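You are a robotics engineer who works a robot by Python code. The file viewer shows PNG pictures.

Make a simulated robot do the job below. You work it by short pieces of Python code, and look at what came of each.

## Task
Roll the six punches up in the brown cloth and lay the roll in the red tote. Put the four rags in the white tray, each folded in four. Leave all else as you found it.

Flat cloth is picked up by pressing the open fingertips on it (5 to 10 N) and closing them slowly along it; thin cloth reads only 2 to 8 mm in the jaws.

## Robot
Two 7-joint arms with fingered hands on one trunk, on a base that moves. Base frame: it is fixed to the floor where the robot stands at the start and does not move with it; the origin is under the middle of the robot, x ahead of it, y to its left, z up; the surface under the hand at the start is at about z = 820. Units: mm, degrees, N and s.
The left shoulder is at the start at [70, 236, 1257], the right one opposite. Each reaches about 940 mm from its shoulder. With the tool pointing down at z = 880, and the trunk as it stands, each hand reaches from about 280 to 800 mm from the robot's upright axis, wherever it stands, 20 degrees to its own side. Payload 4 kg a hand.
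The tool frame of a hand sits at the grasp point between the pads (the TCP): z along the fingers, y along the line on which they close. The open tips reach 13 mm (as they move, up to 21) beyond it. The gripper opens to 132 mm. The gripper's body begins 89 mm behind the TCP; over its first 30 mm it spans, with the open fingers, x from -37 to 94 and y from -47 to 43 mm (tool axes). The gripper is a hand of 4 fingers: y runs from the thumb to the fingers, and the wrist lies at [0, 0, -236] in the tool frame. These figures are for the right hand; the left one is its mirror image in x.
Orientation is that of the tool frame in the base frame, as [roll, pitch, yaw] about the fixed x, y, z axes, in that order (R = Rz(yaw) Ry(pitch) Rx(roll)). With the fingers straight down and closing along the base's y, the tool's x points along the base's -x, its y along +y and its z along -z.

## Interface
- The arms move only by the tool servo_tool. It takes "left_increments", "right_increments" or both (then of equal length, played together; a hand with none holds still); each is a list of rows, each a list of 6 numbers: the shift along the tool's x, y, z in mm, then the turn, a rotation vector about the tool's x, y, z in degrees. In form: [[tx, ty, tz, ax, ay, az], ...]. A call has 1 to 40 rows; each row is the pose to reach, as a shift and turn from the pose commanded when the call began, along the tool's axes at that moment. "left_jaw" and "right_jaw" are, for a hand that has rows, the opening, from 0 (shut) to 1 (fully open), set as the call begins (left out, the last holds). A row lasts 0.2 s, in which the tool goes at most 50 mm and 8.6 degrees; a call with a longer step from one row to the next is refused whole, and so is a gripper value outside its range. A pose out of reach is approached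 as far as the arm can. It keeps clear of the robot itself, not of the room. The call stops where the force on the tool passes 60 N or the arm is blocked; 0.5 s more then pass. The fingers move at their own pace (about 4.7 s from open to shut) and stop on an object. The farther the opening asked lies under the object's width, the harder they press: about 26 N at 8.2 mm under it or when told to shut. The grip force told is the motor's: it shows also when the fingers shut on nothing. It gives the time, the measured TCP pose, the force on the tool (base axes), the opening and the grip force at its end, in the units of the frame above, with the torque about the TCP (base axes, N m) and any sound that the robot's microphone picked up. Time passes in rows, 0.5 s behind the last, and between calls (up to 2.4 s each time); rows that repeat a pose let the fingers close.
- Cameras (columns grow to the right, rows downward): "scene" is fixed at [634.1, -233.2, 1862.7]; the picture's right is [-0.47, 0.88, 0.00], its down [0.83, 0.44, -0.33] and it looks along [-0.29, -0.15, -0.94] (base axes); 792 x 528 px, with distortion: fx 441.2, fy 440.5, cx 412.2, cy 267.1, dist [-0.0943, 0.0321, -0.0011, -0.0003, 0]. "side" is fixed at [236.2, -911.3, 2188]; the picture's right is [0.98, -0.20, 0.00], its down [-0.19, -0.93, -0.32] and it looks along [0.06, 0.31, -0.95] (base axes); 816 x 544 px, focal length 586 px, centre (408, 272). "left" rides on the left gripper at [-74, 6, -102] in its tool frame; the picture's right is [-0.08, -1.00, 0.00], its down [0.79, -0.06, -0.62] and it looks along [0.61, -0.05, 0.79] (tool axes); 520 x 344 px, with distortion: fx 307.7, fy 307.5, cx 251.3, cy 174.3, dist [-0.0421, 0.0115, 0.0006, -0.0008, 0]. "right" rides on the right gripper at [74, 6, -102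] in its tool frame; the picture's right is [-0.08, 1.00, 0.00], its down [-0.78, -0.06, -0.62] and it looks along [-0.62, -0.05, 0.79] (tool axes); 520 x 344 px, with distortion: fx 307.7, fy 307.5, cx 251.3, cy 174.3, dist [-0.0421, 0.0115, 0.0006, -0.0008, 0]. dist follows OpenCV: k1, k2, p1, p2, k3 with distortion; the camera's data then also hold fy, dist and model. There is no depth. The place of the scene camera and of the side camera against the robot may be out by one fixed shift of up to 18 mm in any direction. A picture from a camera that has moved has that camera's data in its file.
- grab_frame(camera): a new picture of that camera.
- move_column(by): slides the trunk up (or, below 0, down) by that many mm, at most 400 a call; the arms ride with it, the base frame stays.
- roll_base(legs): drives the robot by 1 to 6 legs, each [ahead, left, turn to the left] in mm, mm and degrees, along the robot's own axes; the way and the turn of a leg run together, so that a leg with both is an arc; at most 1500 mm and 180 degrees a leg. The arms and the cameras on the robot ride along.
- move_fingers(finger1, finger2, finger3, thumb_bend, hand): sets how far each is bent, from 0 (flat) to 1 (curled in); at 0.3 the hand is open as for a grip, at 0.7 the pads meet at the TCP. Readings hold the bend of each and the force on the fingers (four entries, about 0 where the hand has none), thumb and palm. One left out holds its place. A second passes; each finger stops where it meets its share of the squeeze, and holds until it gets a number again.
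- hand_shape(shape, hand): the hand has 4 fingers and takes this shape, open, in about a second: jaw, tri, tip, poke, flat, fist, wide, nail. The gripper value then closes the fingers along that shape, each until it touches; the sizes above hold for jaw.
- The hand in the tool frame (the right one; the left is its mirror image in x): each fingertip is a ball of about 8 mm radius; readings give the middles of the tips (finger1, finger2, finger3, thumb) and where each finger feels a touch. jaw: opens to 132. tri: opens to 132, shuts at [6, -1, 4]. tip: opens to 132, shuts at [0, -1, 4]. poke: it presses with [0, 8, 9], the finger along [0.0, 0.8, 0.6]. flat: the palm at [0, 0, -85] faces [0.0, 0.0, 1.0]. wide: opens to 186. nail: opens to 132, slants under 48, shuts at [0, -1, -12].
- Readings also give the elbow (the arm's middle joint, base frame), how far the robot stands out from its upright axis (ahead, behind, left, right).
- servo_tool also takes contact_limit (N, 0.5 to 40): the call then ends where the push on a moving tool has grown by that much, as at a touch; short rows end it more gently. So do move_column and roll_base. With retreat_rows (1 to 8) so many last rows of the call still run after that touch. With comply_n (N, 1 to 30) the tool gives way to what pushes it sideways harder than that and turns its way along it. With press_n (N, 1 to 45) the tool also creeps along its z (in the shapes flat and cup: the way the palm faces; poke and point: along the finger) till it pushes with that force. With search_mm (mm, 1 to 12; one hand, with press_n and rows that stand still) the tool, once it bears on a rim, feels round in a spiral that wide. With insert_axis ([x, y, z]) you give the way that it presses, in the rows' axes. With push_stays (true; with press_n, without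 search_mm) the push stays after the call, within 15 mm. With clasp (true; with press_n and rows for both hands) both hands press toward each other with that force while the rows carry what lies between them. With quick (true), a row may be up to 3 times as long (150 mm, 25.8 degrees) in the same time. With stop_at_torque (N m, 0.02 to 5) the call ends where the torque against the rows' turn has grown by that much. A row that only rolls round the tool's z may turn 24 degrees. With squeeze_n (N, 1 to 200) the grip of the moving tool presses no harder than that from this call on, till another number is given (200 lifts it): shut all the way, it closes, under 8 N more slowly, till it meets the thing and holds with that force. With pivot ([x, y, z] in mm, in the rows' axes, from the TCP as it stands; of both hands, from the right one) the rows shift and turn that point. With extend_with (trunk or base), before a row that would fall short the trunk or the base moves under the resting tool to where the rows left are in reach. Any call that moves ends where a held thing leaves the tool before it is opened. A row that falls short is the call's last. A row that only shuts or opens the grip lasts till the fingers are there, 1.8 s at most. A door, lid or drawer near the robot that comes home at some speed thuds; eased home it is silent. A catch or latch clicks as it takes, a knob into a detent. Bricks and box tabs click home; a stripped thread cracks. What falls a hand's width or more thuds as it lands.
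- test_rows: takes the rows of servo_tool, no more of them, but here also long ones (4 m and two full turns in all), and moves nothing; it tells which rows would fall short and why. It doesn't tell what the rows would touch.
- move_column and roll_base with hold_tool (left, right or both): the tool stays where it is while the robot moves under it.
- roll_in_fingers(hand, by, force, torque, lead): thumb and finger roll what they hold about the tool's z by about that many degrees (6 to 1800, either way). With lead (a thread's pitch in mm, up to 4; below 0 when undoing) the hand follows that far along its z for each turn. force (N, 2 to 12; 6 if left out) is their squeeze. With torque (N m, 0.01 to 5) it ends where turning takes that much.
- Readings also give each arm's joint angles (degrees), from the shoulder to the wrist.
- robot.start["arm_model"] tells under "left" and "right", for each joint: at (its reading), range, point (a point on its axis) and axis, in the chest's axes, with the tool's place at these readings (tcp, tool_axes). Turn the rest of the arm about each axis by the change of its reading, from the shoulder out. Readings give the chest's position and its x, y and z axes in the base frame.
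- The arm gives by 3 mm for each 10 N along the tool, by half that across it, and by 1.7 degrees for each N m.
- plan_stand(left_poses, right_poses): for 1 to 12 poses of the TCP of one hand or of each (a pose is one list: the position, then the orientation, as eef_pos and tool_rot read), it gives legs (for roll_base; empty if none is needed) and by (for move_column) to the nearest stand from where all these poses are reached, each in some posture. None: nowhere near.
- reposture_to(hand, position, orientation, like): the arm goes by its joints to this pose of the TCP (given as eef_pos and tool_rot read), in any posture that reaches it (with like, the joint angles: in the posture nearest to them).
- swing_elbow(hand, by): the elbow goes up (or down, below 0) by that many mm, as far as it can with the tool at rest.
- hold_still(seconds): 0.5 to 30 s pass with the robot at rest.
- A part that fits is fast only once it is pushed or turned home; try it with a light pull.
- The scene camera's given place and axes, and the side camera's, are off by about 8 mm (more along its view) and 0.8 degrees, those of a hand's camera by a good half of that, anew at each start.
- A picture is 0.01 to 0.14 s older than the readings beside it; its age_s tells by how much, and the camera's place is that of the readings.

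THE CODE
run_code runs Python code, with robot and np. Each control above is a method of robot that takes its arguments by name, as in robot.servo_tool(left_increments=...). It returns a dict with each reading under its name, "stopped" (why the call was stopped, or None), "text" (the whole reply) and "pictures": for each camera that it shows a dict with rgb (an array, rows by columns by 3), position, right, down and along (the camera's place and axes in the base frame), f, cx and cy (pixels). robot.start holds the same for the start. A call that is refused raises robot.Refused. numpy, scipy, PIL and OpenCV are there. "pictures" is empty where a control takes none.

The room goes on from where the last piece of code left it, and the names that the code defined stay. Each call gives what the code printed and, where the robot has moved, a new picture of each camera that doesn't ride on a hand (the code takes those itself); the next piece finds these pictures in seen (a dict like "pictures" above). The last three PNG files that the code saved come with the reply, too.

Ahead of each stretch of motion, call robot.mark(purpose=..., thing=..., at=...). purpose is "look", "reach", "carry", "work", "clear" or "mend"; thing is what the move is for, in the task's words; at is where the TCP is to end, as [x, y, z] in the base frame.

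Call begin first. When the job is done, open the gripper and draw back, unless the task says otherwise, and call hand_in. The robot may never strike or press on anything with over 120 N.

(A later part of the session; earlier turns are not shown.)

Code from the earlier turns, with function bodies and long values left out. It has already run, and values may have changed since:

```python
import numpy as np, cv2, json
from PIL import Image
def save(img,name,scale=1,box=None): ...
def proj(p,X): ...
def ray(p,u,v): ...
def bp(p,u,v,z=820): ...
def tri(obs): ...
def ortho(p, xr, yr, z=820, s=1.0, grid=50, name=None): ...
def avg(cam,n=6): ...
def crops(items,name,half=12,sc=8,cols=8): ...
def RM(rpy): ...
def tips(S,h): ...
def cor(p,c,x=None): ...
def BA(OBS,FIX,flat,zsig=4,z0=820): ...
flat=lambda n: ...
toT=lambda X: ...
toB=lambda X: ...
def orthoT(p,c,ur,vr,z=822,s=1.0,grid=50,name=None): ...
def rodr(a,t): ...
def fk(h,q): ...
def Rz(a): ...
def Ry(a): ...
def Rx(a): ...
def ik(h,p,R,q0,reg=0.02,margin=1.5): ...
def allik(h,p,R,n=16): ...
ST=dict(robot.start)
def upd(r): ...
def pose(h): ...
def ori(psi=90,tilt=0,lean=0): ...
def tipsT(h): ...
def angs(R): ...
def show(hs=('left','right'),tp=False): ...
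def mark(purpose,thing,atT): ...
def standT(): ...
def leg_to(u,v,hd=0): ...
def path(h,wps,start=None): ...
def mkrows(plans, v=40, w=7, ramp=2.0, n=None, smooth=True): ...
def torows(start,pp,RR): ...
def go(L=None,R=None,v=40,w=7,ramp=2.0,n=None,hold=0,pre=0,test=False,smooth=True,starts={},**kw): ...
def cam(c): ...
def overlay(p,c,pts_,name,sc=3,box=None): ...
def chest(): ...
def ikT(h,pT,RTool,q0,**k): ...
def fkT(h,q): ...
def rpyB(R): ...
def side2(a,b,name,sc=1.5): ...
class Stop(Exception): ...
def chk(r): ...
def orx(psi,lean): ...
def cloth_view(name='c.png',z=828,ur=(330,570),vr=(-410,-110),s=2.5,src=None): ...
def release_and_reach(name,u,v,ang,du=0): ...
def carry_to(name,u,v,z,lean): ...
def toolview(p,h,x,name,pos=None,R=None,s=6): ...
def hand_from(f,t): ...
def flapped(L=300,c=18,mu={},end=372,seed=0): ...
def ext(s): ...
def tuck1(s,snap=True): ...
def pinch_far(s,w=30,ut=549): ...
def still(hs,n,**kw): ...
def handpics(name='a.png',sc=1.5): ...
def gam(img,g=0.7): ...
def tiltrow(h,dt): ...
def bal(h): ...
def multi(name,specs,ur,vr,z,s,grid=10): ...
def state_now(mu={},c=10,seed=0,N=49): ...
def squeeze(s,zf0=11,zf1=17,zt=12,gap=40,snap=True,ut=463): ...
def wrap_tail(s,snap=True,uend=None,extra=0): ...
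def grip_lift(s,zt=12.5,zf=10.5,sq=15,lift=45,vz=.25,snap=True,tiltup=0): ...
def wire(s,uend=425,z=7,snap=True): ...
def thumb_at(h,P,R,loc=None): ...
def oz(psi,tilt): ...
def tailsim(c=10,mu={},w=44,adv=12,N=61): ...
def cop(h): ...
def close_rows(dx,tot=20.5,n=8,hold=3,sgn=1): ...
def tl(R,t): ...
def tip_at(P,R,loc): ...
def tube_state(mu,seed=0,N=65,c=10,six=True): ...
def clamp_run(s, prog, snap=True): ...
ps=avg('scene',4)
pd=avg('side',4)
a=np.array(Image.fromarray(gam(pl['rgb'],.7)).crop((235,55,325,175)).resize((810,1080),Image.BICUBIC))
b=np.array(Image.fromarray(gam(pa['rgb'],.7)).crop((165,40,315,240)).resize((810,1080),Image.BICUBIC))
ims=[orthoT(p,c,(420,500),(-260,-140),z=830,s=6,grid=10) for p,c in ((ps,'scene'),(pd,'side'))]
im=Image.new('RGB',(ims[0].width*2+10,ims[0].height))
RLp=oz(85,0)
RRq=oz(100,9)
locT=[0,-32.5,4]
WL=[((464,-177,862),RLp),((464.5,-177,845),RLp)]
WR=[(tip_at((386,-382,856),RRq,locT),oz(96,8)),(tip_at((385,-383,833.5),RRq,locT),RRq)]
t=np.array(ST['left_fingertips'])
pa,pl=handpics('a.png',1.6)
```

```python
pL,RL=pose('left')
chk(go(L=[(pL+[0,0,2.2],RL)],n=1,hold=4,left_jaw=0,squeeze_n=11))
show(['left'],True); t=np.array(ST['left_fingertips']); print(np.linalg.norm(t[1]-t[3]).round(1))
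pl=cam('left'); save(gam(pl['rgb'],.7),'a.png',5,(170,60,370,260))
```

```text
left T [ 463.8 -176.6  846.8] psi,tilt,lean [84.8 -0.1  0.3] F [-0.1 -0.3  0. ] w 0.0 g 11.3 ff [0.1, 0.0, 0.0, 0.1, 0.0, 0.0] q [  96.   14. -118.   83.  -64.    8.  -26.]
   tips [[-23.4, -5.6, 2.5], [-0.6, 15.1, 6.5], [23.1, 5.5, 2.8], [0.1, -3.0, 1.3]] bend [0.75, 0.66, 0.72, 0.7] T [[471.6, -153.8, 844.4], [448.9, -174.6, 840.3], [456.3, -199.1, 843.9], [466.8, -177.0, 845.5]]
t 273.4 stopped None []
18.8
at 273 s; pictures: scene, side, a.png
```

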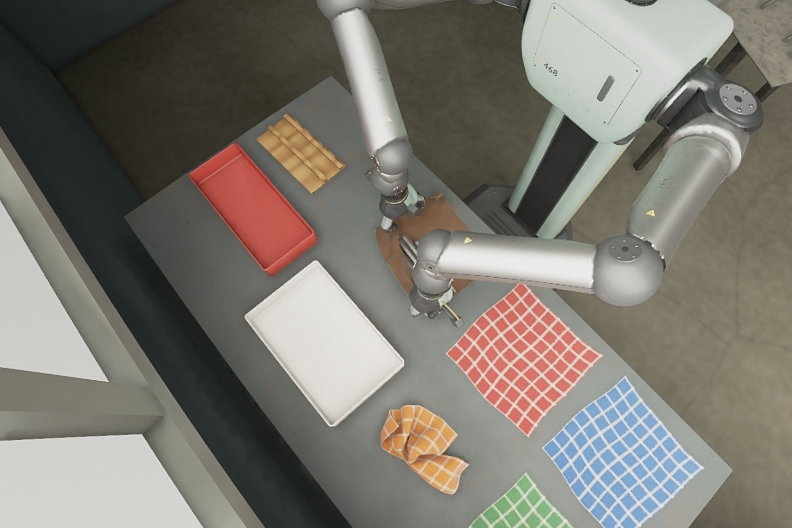

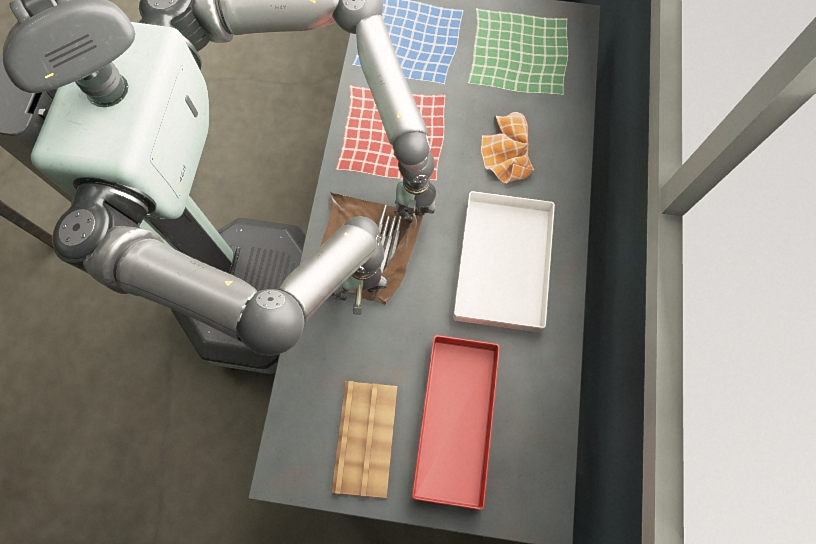

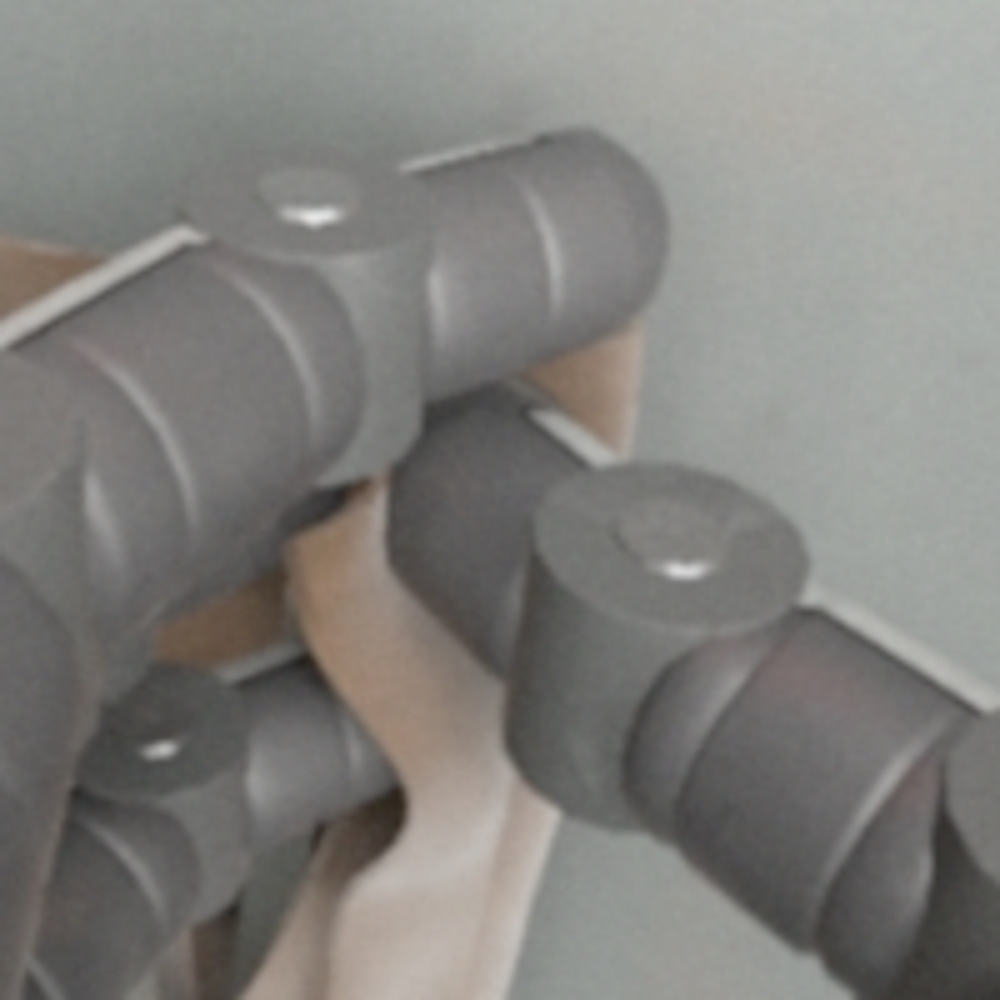

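```python
pL,RL=pose('left'); pR,RR_=pose('right')
WL=[((472,-177,866),tl(RL,-3)),((500,-178,870),tl(RL,-10)),((526,-180,856),tl(RL,-16)),((538,-181,846),tl(RL,-18))]
chk(go(L=WL,R=[(pR,RR_),(pR,RR_),(pR+[0,0,-1],RR_),(pR+[0,0,-2.2],RR_)],v=[9,11,9,5],w=4,ramp=1)); show()
pl=cam('left')
pR,RR_=pose('right')
chk(go(R=[(pR+[50,-10,0],RR_),(pR+[140,-24,0],RR_)],v=8,ramp=1,pre=2,press_n=2)); show(['right'],True)
pa=cam('right'); side2(pa['rgb'],cam('left')['rgb'],'a.png',1.6)
cloth_view('c.png',z=826,ur=(320,600),vr=(-450,-120),s=2.3)
```

```text
left T [ 537.9 -181.5  845.8] psi,tilt,lean [ 84.6 -18.1  -0.1] F [-1.2 -0.7 -0.2] w 0.0 g 10.6 ff [0.0, 0.0, 0.1, 0.0, 0.0, 0.0] q [  96.   14. -121.   83.  -55.   -8.  -25.]
right T [ 353.7 -387.3  839.9] psi,tilt,lean [99.9  8.7 -1.3] F [-0.1  0.3 -0.1] w 47.6 g 0.0 ff [0.0, 0.1, 0.0, 0.1, 0.0, 0.0] q [ 102.   21. -127.  103.  -58.   12.  -21.]
t 276.3 stopped None []
right T [ 493.4 -410.8  838.5] psi,tilt,lean [100.    8.8  -1.4] F [-1.7  1.6  5.1] w 47.6 g 0.0 ff [0.1, 0.1, 0.1, 0.0, 0.1, 0.1] q [  98.   10. -133.   67.  -60.   30.  -42.]
   tips [[23.3, 32.3, 4.5], [-0.3, 32.3, 5.3], [-22.9, 32.4, 5.2], [-0.4, -33.2, 3.6]] bend [0.56, 0.56, 0.56, 0.56] T [[465.3, -439.4, 839.0], [461.1, -416.2, 838.3], [457.2, -393.9, 838.4], [525.1, -404.9, 829.8]]
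t 281.0 stopped None []
at 283 s; pictures: scene, side, a.png, c.png
```

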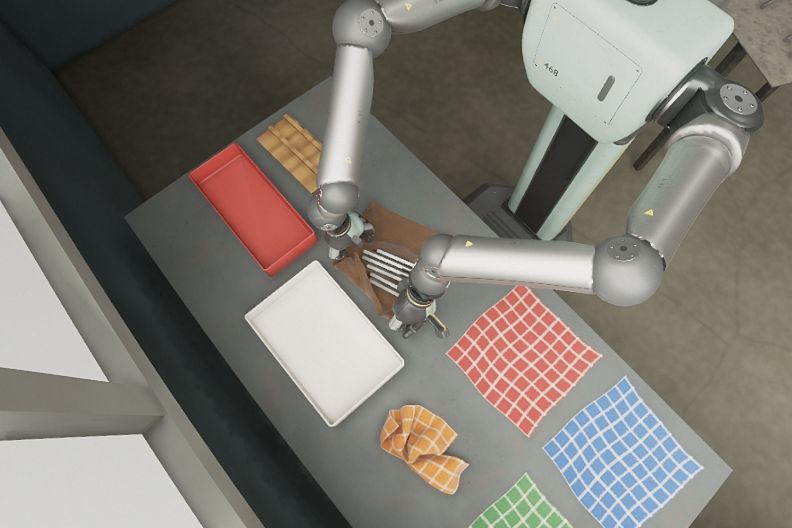

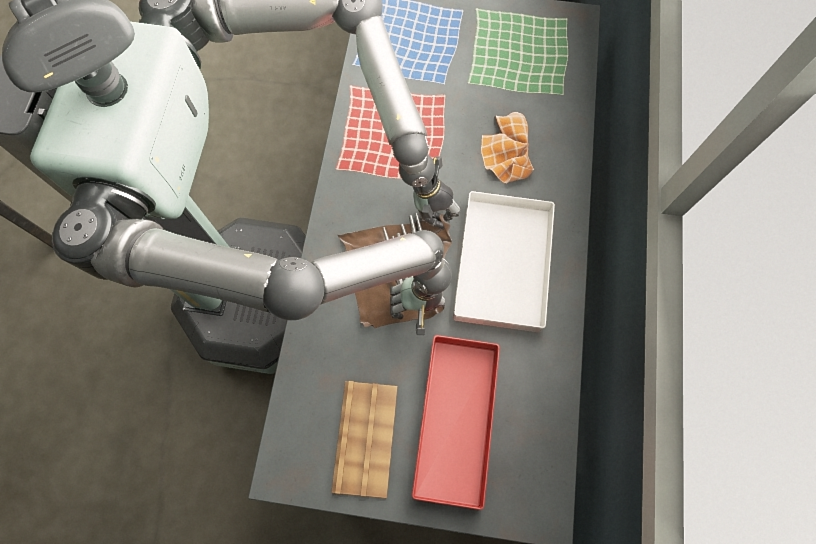

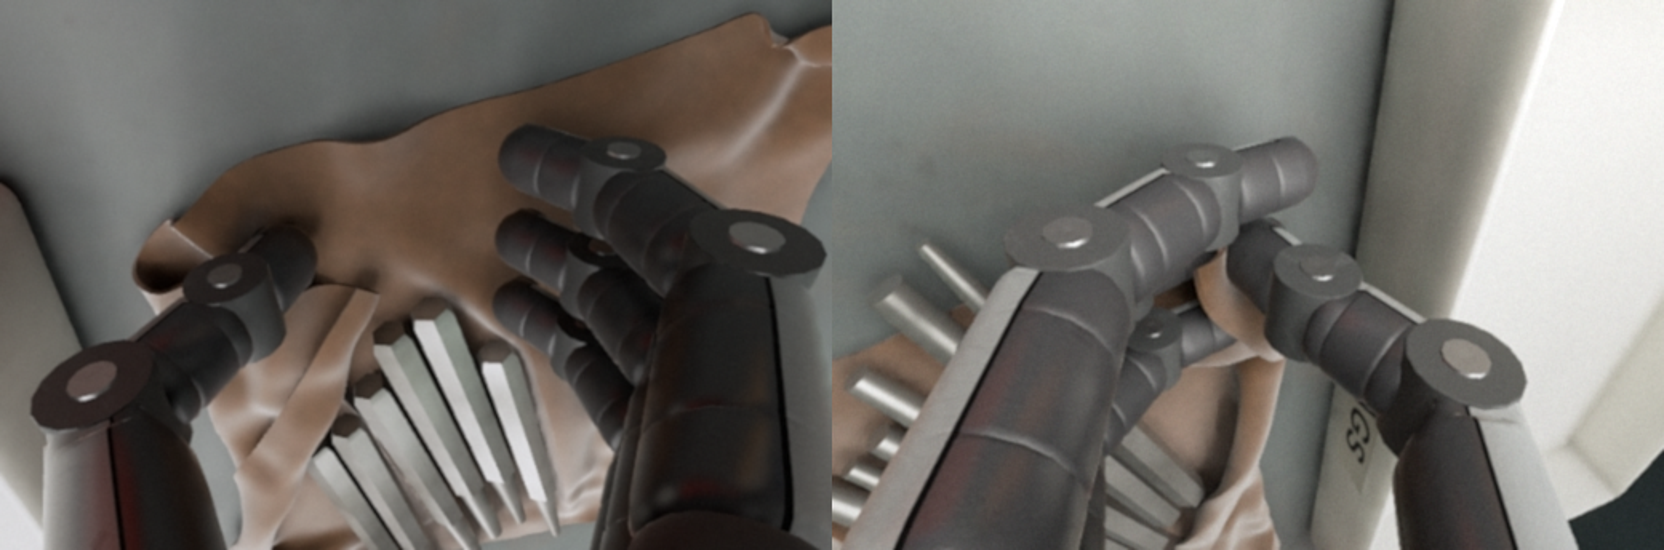

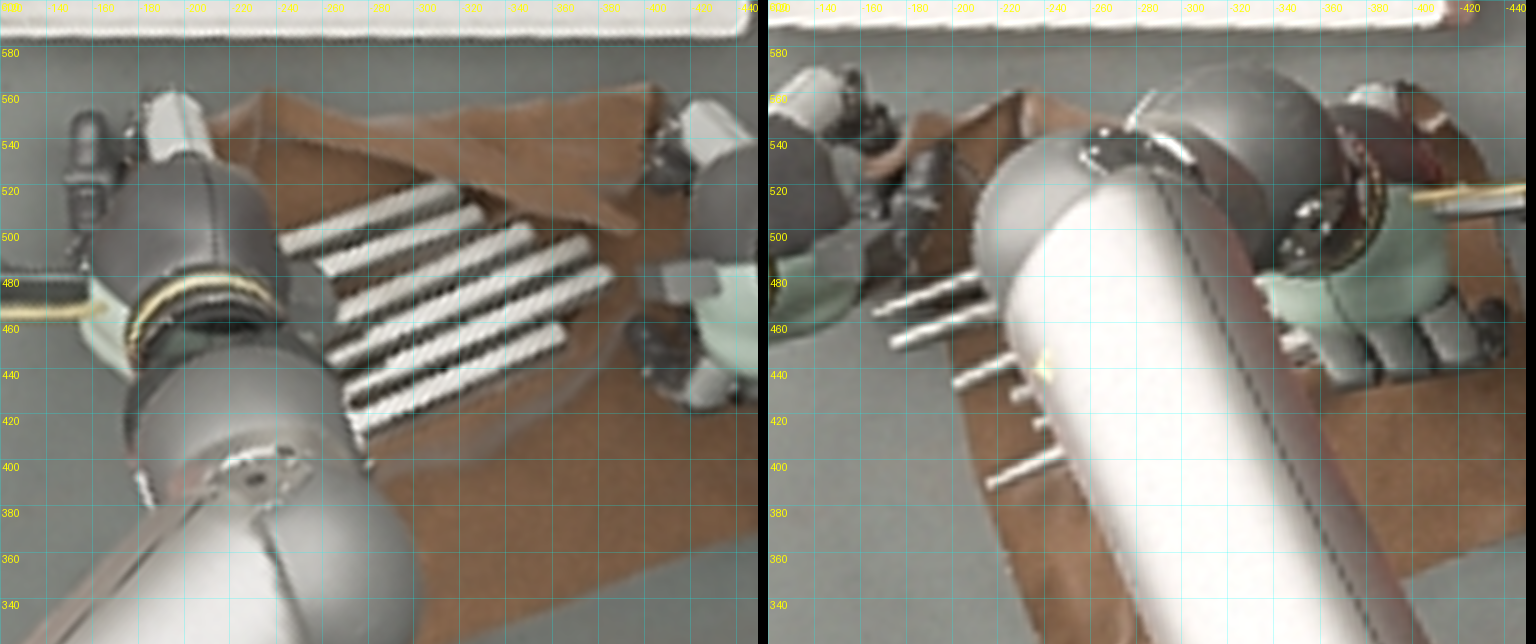

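```python
cloth_view('c.png',z=824,ur=(220,600),vr=(-500,-130),s=2.0)
```

```text
at 286 s; pictures: c.png
```

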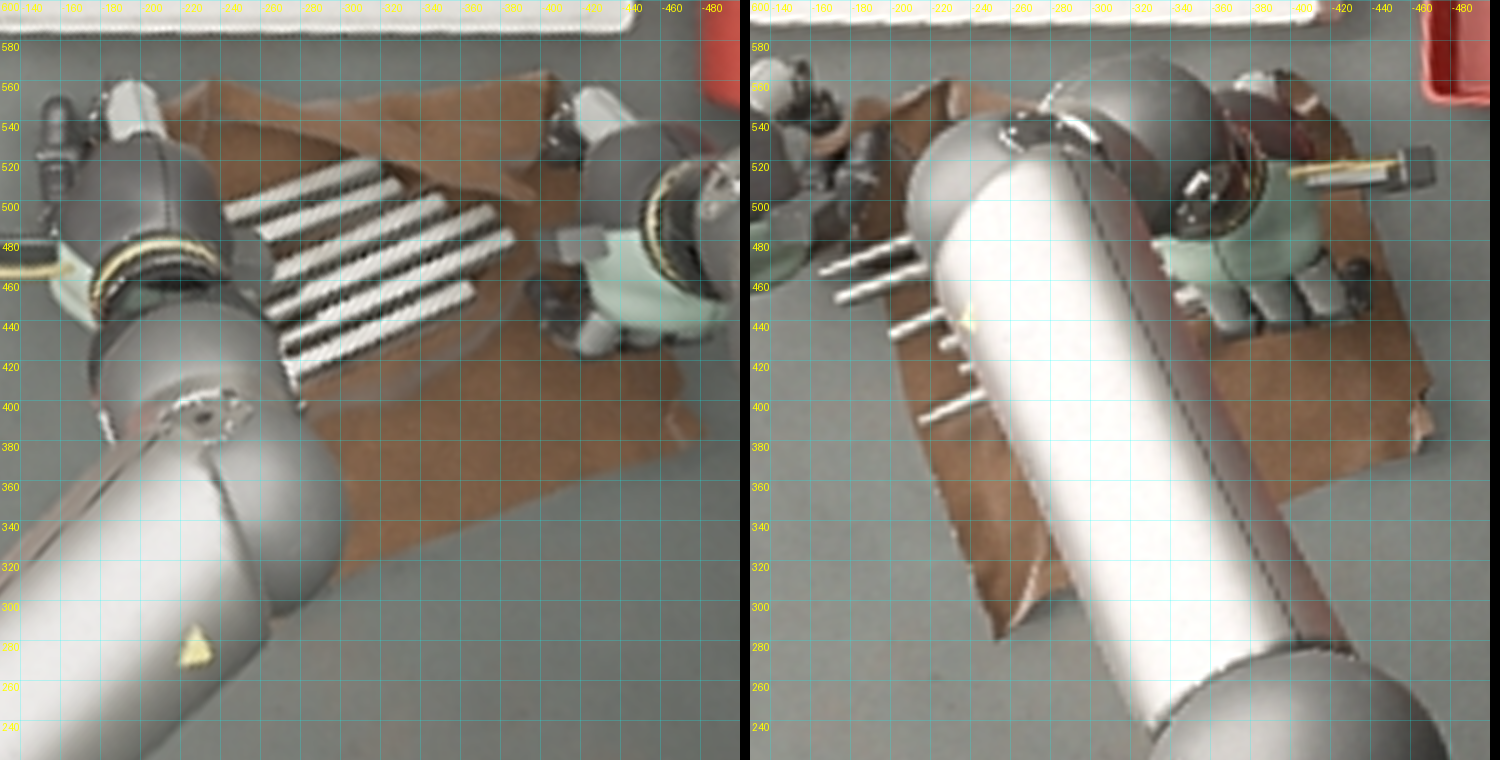

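```python
import inspect
show(['left','right'], True)
cloth_view('cv.png', 826, (180,660), (-560,-60), 2.0)
```

```text
left T [ 538.1 -180.8  846.4] psi,tilt,lean [ 84.6 -18.2  -0.1] F [-0.5 -0.5  0.1] w 0.0 g 10.7 ff [0.0, 0.1, 0.0, 0.0, 0.0, 0.0] q [  96.   14. -121.   83.  -55.   -8.  -25.]
   tips [[-23.4, -5.6, 2.5], [-0.6, 15.1, 6.5], [23.3, 4.5, 3.6], [0.4, -2.0, 1.5]] bend [0.75, 0.66, 0.71, 0.7] T [[546.2, -158.1, 846.4], [525.9, -178.8, 835.6], [532.9, -203.6, 840.9], [540.4, -181.4, 845.6]]
right T [ 493.4 -410.8  838.5] psi,tilt,lean [100.    8.8  -1.4] F [-1.7  1.6  5.1] w 47.6 g 0.0 ff [0.1, 0.1, 0.1, 0.0, 0.1, 0.1] q [  98.   10. -133.   67.  -60.   30.  -42.]
   tips [[23.3, 32.3, 4.5], [-0.3, 32.3, 5.3], [-22.9, 32.4, 5.2], [-0.4, -33.2, 3.6]] bend [0.56, 0.56, 0.56, 0.56] T [[465.3, -439.4, 839.0], [461.1, -416.2, 838.3], [457.2, -393.9, 838.4], [525.1, -404.9, 829.8]]
t 281.0 stopped None []
at 286 s; pictures: none, as the robot has not moved
```

View /tmp/cv.png

```text
The path /tmp/cv.png does not exist. Please provide a valid path.
```

```python
import os
print(os.getcwd())
p=cam('scene'); save(p['rgb'],'s1.png',1.6)
p2=cam('side'); save(p2['rgb'],'s2.png',1.6)
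cloth_view('cv.png', 826, (180,660), (-560,-60), 2.0)
```

```text
/workdir/runs/start0
at 286 s; pictures: s1.png, s2.png
```

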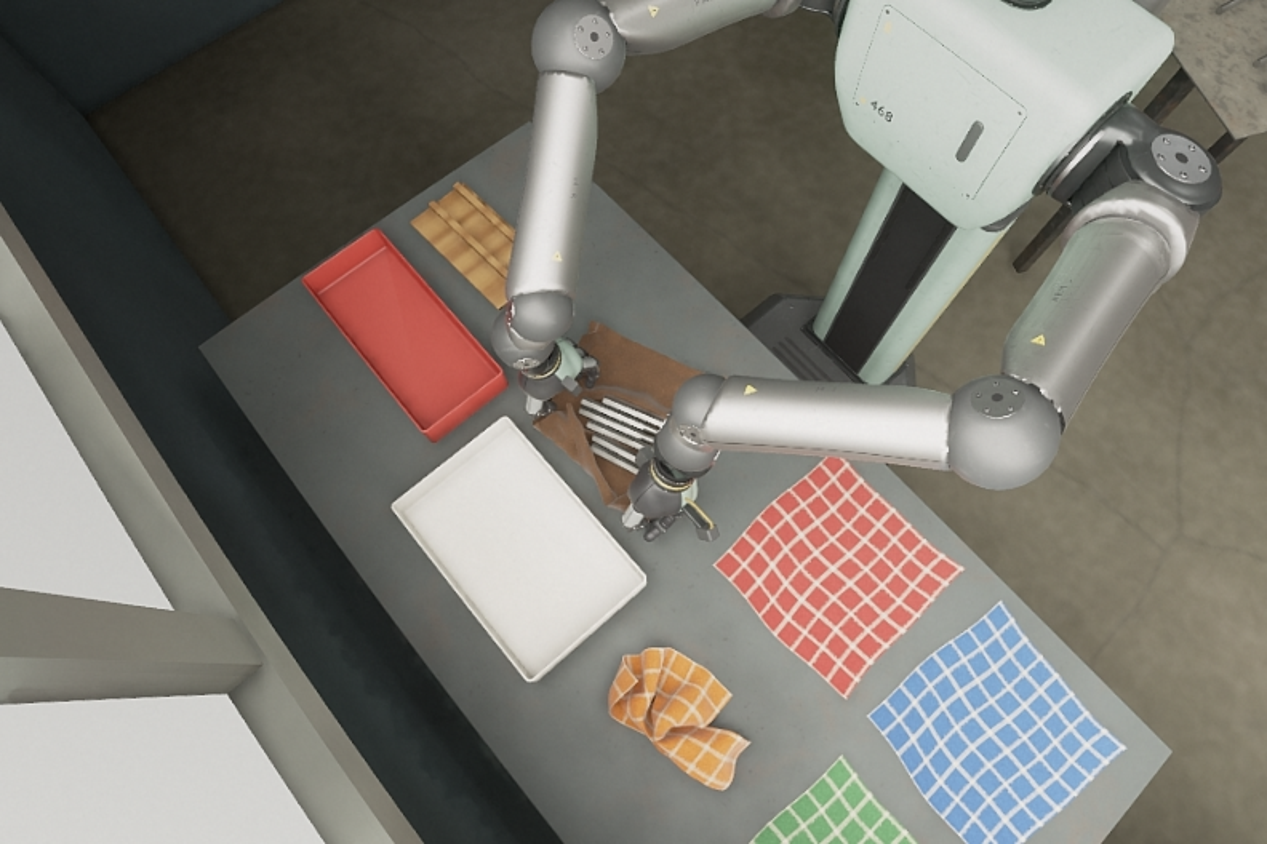

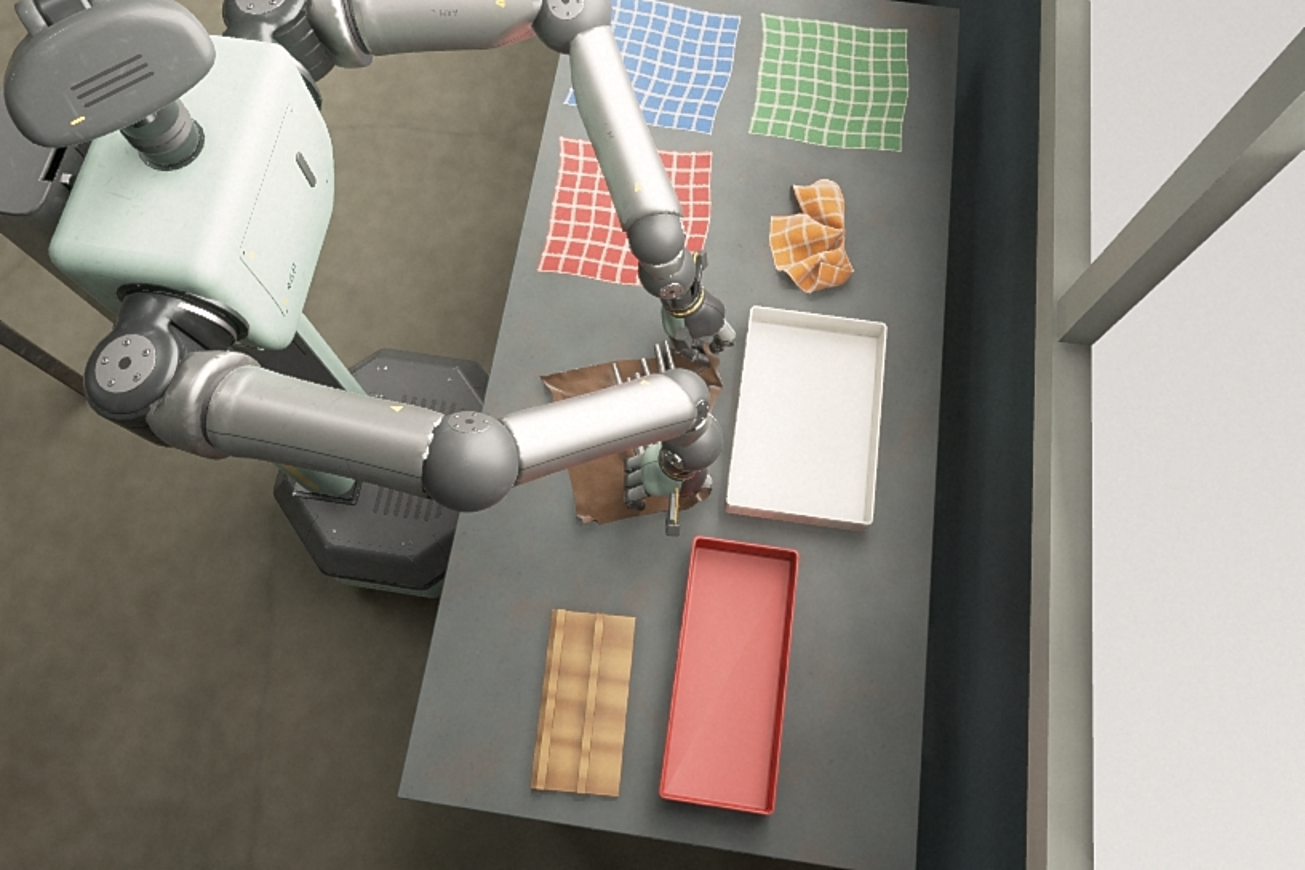

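```python
import dis
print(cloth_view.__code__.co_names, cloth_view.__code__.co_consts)
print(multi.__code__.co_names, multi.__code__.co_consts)
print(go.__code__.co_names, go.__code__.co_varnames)
print(os.listdir('.')[-20:])
ps=cam('scene'); pd=cam('side')
multi('m.png',[(ps,'scene'),(pd,'side')],(220,640),(-520,-100),826,1.7,50)
handpics('a.png',1.5);
```

```text
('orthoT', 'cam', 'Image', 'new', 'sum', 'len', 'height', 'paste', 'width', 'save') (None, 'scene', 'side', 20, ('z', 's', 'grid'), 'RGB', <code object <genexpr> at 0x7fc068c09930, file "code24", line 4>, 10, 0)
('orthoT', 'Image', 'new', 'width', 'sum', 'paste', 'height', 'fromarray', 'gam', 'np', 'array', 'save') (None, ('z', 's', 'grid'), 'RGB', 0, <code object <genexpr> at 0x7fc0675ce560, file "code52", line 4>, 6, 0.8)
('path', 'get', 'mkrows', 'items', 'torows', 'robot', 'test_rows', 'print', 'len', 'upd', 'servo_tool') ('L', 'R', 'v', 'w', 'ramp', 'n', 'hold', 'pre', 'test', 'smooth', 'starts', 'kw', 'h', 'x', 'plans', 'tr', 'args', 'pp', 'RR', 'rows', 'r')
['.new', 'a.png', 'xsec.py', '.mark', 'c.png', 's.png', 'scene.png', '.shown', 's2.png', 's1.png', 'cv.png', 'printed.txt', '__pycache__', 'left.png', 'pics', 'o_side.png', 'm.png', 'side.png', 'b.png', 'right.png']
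at 286 s; pictures: m.png, a.png
```

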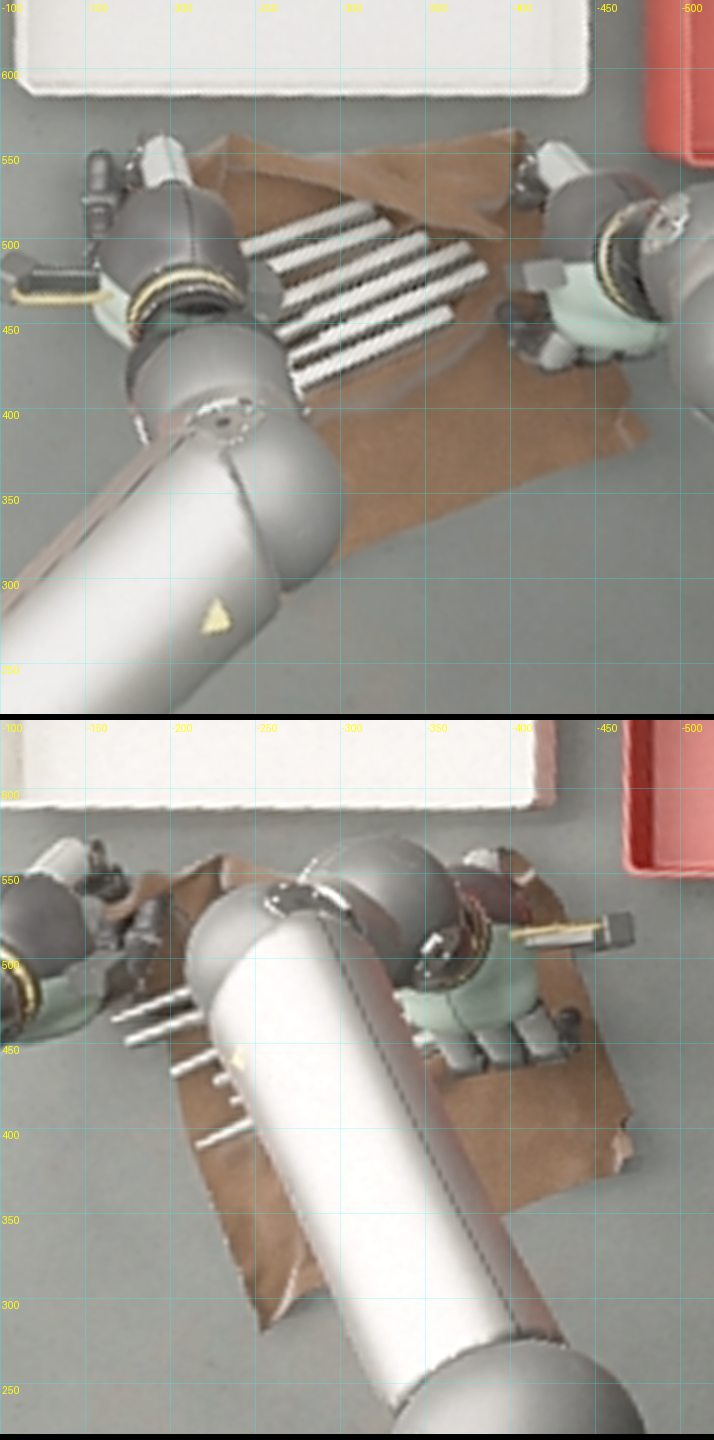

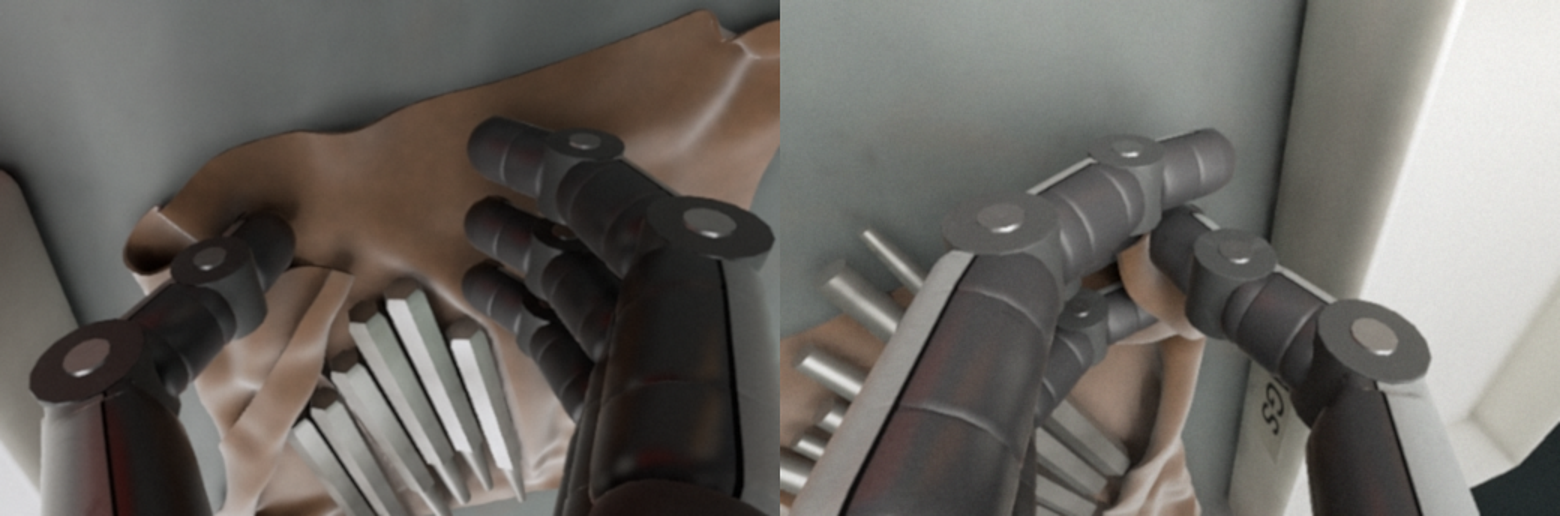

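```python
pr=avg('right',6); ps=avg('scene',8); pd=avg('side',8)
save(gam(pr['rgb'],0.7) if gam.__code__.co_argcount>1 else gam(pr['rgb']),'a.png',4,(60,110,360,344))
multi('m.png',[(pr,'right'),(ps,'scene')],(440,600),(-450,-200),830,4,10)
```

```text
at 286 s; pictures: a.png, m.png
```

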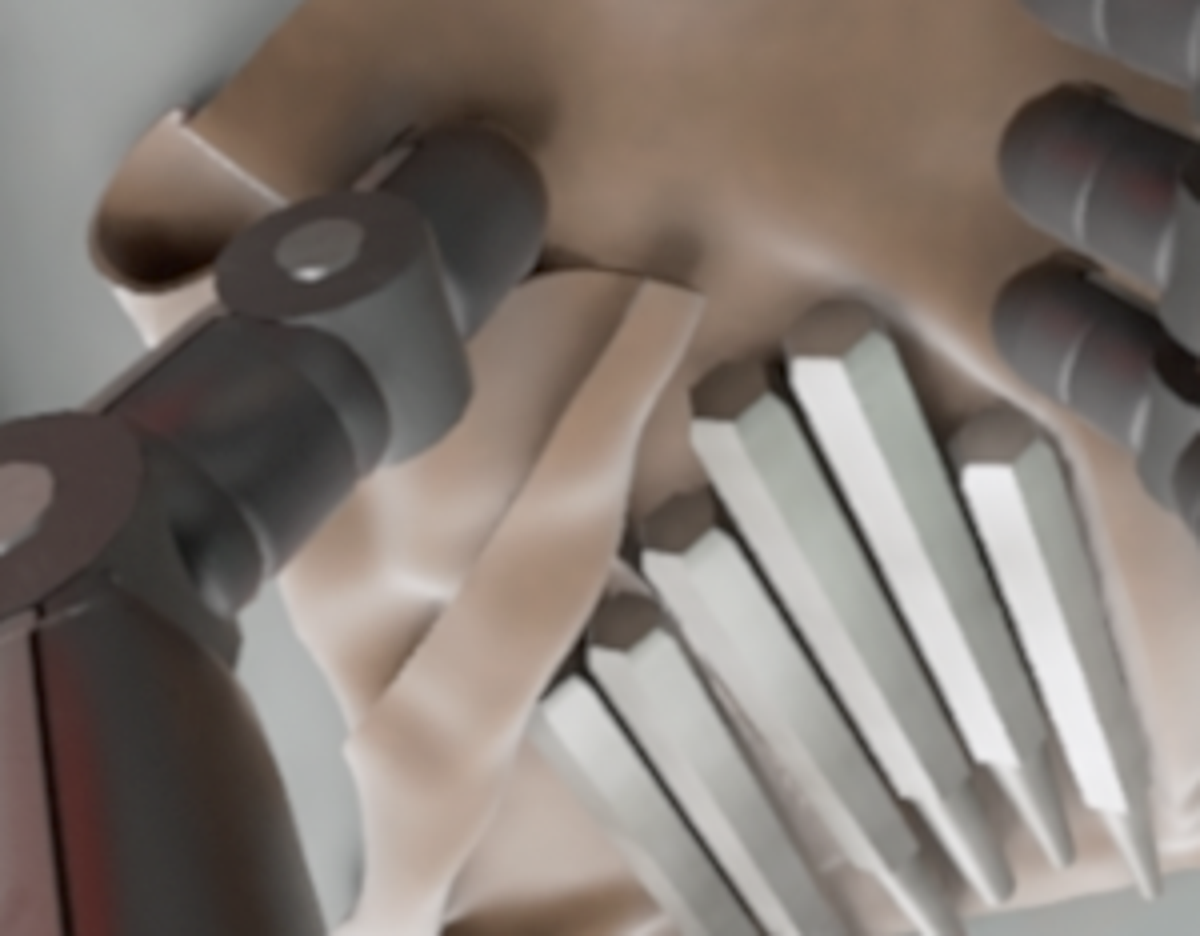

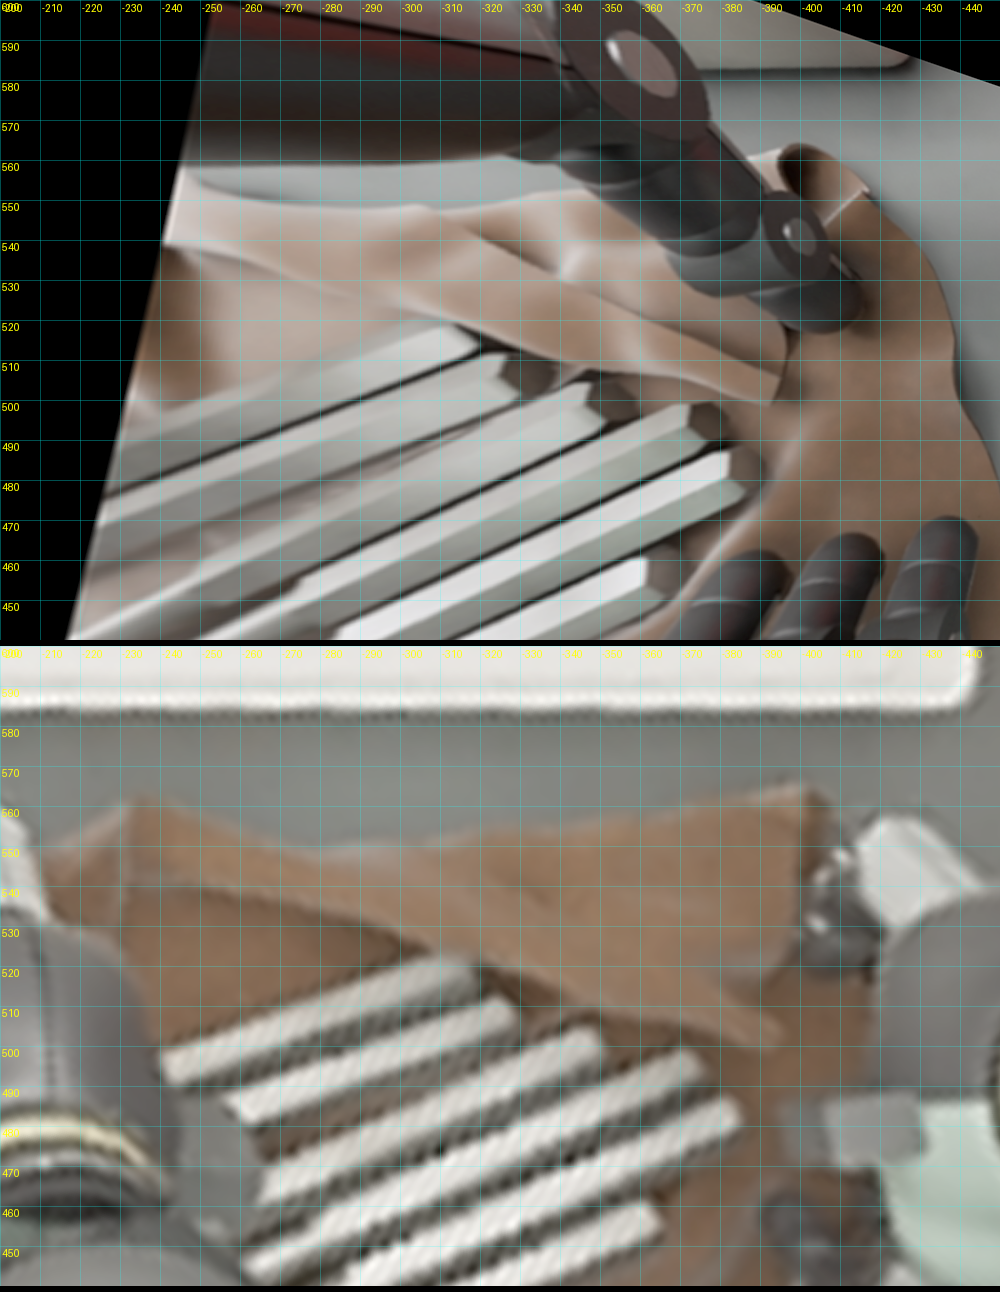

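```python
loc=np.array([0,32.3,5.3])
p0,R0=pose('right')
R1=oz(111,-9)
P1=tip_at(np.array([381,-421,831.5]),R1,loc)
print(P1)
def unp(x):
    return x[0] if isinstance(x,tuple) else x
P1=unp(P1)
mark('mend','brown cloth',P1)
r=go(R=[(p0+np.array([-8,-3,16]),R0),(P1+np.array([25,0,20]),R1),(P1,R1)],v=25,w=6)
chk(r); show(['right'],True)
r=still(['right'],3,press_n=7); chk(r); show(['right'],True); print(cop('right'))
```

```text
[ 364.22136983 -392.90297832  830.85583981]
right T [ 367.4 -390.2  837.4] psi,tilt,lean [110.9  -8.4   4.2] F [ 4.5  2.8 19.1] w 44.9 g 0.2 ff [0.1, 0.1, 0.0, 0.1, 14.5, 0.0] q [ 101.   22. -128.  116.  -59.  -17. -120.]
   tips [[23.3, 32.3, 4.5], [-0.3, 32.3, 5.3], [-22.9, 32.4, 5.2], [0.1, -27.5, 0.5]] bend [0.56, 0.56, 0.56, 0.57] T [[403.7, -406.6, 842.1], [383.8, -418.6, 837.5], [364.6, -430.0, 834.0], [354.4, -366.5, 832.4]]
t 291.5 stopped None []
right T [ 363.8 -393.8  841.2] psi,tilt,lean [111.1  -8.    3.9] F [ 3.  -3.8 16.2] w 48.6 g 0.1 ff [0.0, 0.0, 0.0, 0.0, 12.1, 0.1] q [ 102.   22. -127.  117.  -60.  -17. -120.]
   tips [[23.3, 32.3, 4.5], [-0.3, 32.3, 5.3], [-22.9, 32.4, 5.2], [-0.4, -34.7, 4.4]] bend [0.56, 0.56, 0.56, 0.55] T [[400.2, -410.1, 845.8], [380.3, -422.1, 841.4], [361.1, -433.6, 838.0], [347.7, -364.5, 831.1]]
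t 292.8 stopped None []
[ -5.8 -36. ]
at 293 s; pictures: scene, side
```

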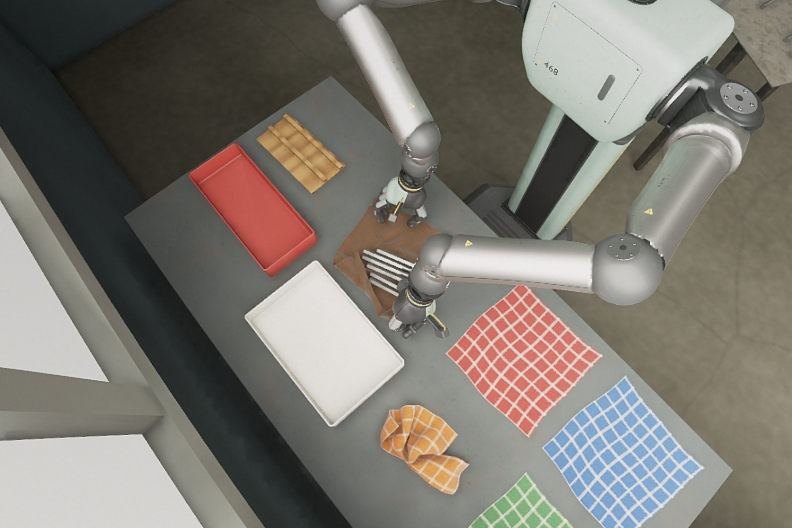

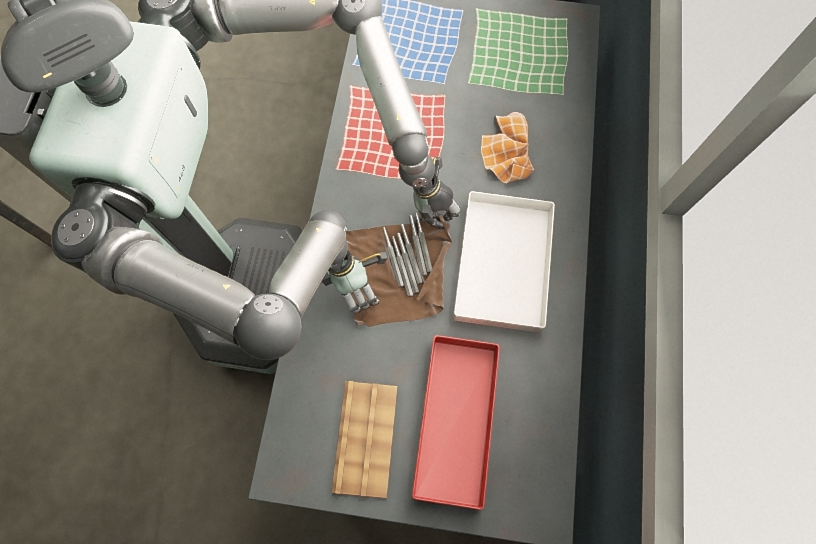

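```python
import types
used=set()
def names(co):
    s=set(co.co_names)
    for c in co.co_consts:
        if isinstance(c,types.CodeType): s|=names(c)
    return s
G=globals()
for k,f in list(G.items()):
    if isinstance(f,types.FunctionType) and f.__code__.co_filename.startswith('code') and k not in('names',):
        for n_ in names(f.__code__):
            if n_ in G and not isinstance(G[n_],(types.FunctionType,types.ModuleType,type)): used.add((n_,k))
from collections import defaultdict
d_=defaultdict(list)
for a_,b_ in used: d_[a_].append(b_)
for a_ in d_: print(a_,d_[a_])
R0=np.diag([-1.,1,-1])
show(['left','right'],True)
print(np.round(oz(90,0),2))
multi('m.png',[(cam('scene'),'scene'),(cam('side'),'side')],(220,640),(-520,-100),826,1.7,50)
```

```text
ARM ['fk', 'ik', 'allik']
R0 ['ori', 'oz', 'orx', 'angs']
q ['state_now', 'squeeze', 'grip_lift', 'clamp_run', 'wire', 'tube_state']
CORR ['cor', 'BA']
items ['fn', 'upd', 'mkrows', 'go']
ST ['thumb_at', 'standT', 'bal', 'chest', 'show', 'upd', 'tipsT', 'carry_to', 'fn', 'toolview', 'cop', 'pose']
T ['mkrows', 'toolview', 'torows', 'angs', 'cop', 'tips', 'pose', 'fkT', 'ik', 'tiltrow', 'cor', 'ikT', 'chest', 'toB', 'allik']
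robot ['cam', 'mark', 'still', 'avg', 'go']
RT ['fkT', 'toB', 'ikT', 'pose', 'rpyB', 'toT']
LAM ['carry_to', 'release_and_reach']
RODS ['flapped']
cams ['BA']
x ['BA', 'ik']
rng ['allik']
TH ['standT']
left T [ 537.9 -181.5  846.4] psi,tilt,lean [ 84.6 -18.2  -0.1] F [-0.2 -0.7  0.2] w 0.0 g 11.4 ff [0.1, 0.0, 0.1, 0.0, 0.1, 0.0] q [  96.   14. -121.   83.  -54.   -8.  -26.]
   tips [[-23.4, -5.6, 2.5], [-0.6, 15.1, 6.5], [23.3, 4.5, 3.6], [0.4, -2.0, 1.5]] bend [0.75, 0.66, 0.71, 0.7] T [[546.0, -158.8, 846.4], [525.7, -179.5, 835.6], [532.7, -204.3, 840.9], [540.2, -182.1, 845.6]]
right T [ 363.8 -393.8  841.2] psi,tilt,lean [-150.4  -12.5   -4. ] F [ 3.  -3.8 16.2] w 48.6 g 0.1 ff [0.0, 0.0, 0.0, 0.0, 12.1, 0.1] q [ 102.   22. -127.  117.  -60.  -17. -120.]
   tips [[23.3, 32.3, 4.5], [-0.3, 32.3, 5.3], [-22.9, 32.4, 5.2], [-0.4, -34.7, 4.4]] bend [0.56, 0.56, 0.56, 0.55] T [[400.2, -410.1, 845.8], [380.3, -422.1, 841.4], [361.1, -433.6, 838.0], [347.7, -364.5, 831.1]]
t 292.8 stopped None []
[[-0. -1.  0.]
 [-1.  0.  0.]
 [ 0.  0. -1.]]
at 296 s; pictures: m.png
```

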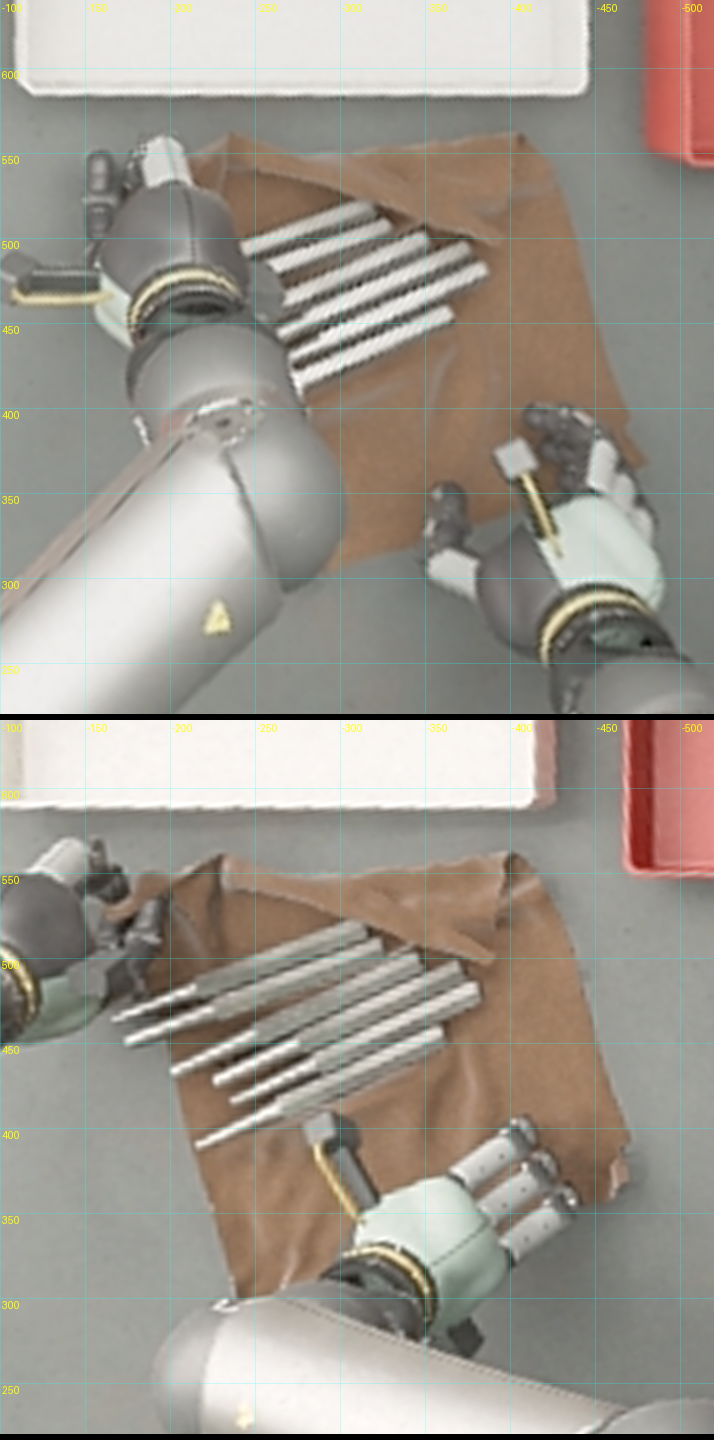

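```python
Ra=oz(206,0.5)
Pa=thumb_at('right',np.array([348,-364.5,829.0]),Ra,np.array([0,-33.2,3.6]))
print(Pa)
mark('mend','brown cloth',np.array([274,-369,835]))
r=go(R=[(Pa,Ra)],n=4); chk(r); show(['right'],True); print(cop('right'))
pz=Pa[2]
r=go(R=[(np.array([320,-383,pz]),oz(195,0.5)),(np.array([274,-369,pz]),oz(183,0.5))],v=8,press_n=8); chk(r); show(['left','right'],True); print(cop('right'))
multi('m.png',[(cam('scene'),'scene'),(cam('side'),'side')],(200,620),(-520,-100),826,1.7,50)
```

```text
[ 362.53959624 -394.31059003  832.8895839 ]
right T [ 363.7 -393.   834.1] psi,tilt,lean [-153.7   -0.5   -0.3] F [ 2.3 -1.5 17.6] w 46.9 g 0.1 ff [0.0, 0.0, 0.0, 0.0, 1.0, 0.1] q [ 100.   25. -125.  108.  -58.   -1. -126.]
   tips [[23.3, 32.3, 4.5], [-0.3, 32.3, 5.3], [-22.9, 32.4, 5.2], [-0.4, -33.3, 4.5]] bend [0.56, 0.56, 0.56, 0.56] T [[399.0, -411.7, 830.0], [377.8, -422.1, 829.1], [357.6, -432.2, 829.1], [348.7, -363.4, 829.3]]
t 298.0 stopped None []
[ -5.4 -14.4]
left T [ 537.5 -182.1  846. ] psi,tilt,lean [ 84.5 -18.1  -0.2] F [-2.3 -2.4 -0.2] w 0.0 g 11.3 ff [0.1, 0.0, 0.0, 0.1, 0.0, 0.0] q [  96.   14. -121.   83.  -54.   -8.  -25.]
   tips [[-23.4, -5.6, 2.5], [-0.6, 15.1, 6.5], [23.4, 5.4, 4.4], [0.4, -2.0, 1.5]] bend [0.75, 0.65, 0.71, 0.7] T [[545.7, -159.3, 846.0], [525.2, -180.1, 835.2], [531.6, -204.9, 839.5], [539.8, -182.7, 845.2]]
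right T [ 274.4 -368.2  834.8] psi,tilt,lean [-177.4   -0.1   -0.7] F [5.9 1.1 9.7] w 47.3 g 0.0 ff [0.2, 0.0, 0.0, 0.1, 0.1, 0.0] q [  96.   24. -121.  123.  -64.  -10.  -88.]
   tips [[23.3, 32.3, 4.5], [-0.3, 32.3, 5.3], [-23.2, 30.8, 5.0], [-0.1, -33.8, 3.9]] bend [0.56, 0.56, 0.56, 0.56] T [[299.1, -399.5, 830.7], [275.5, -400.6, 829.9], [252.6, -400.1, 830.1], [272.7, -334.5, 830.5]]
t 301.5 stopped None []
[ -8.6 -21.6]
at 301 s; pictures: scene, side, m.png
```

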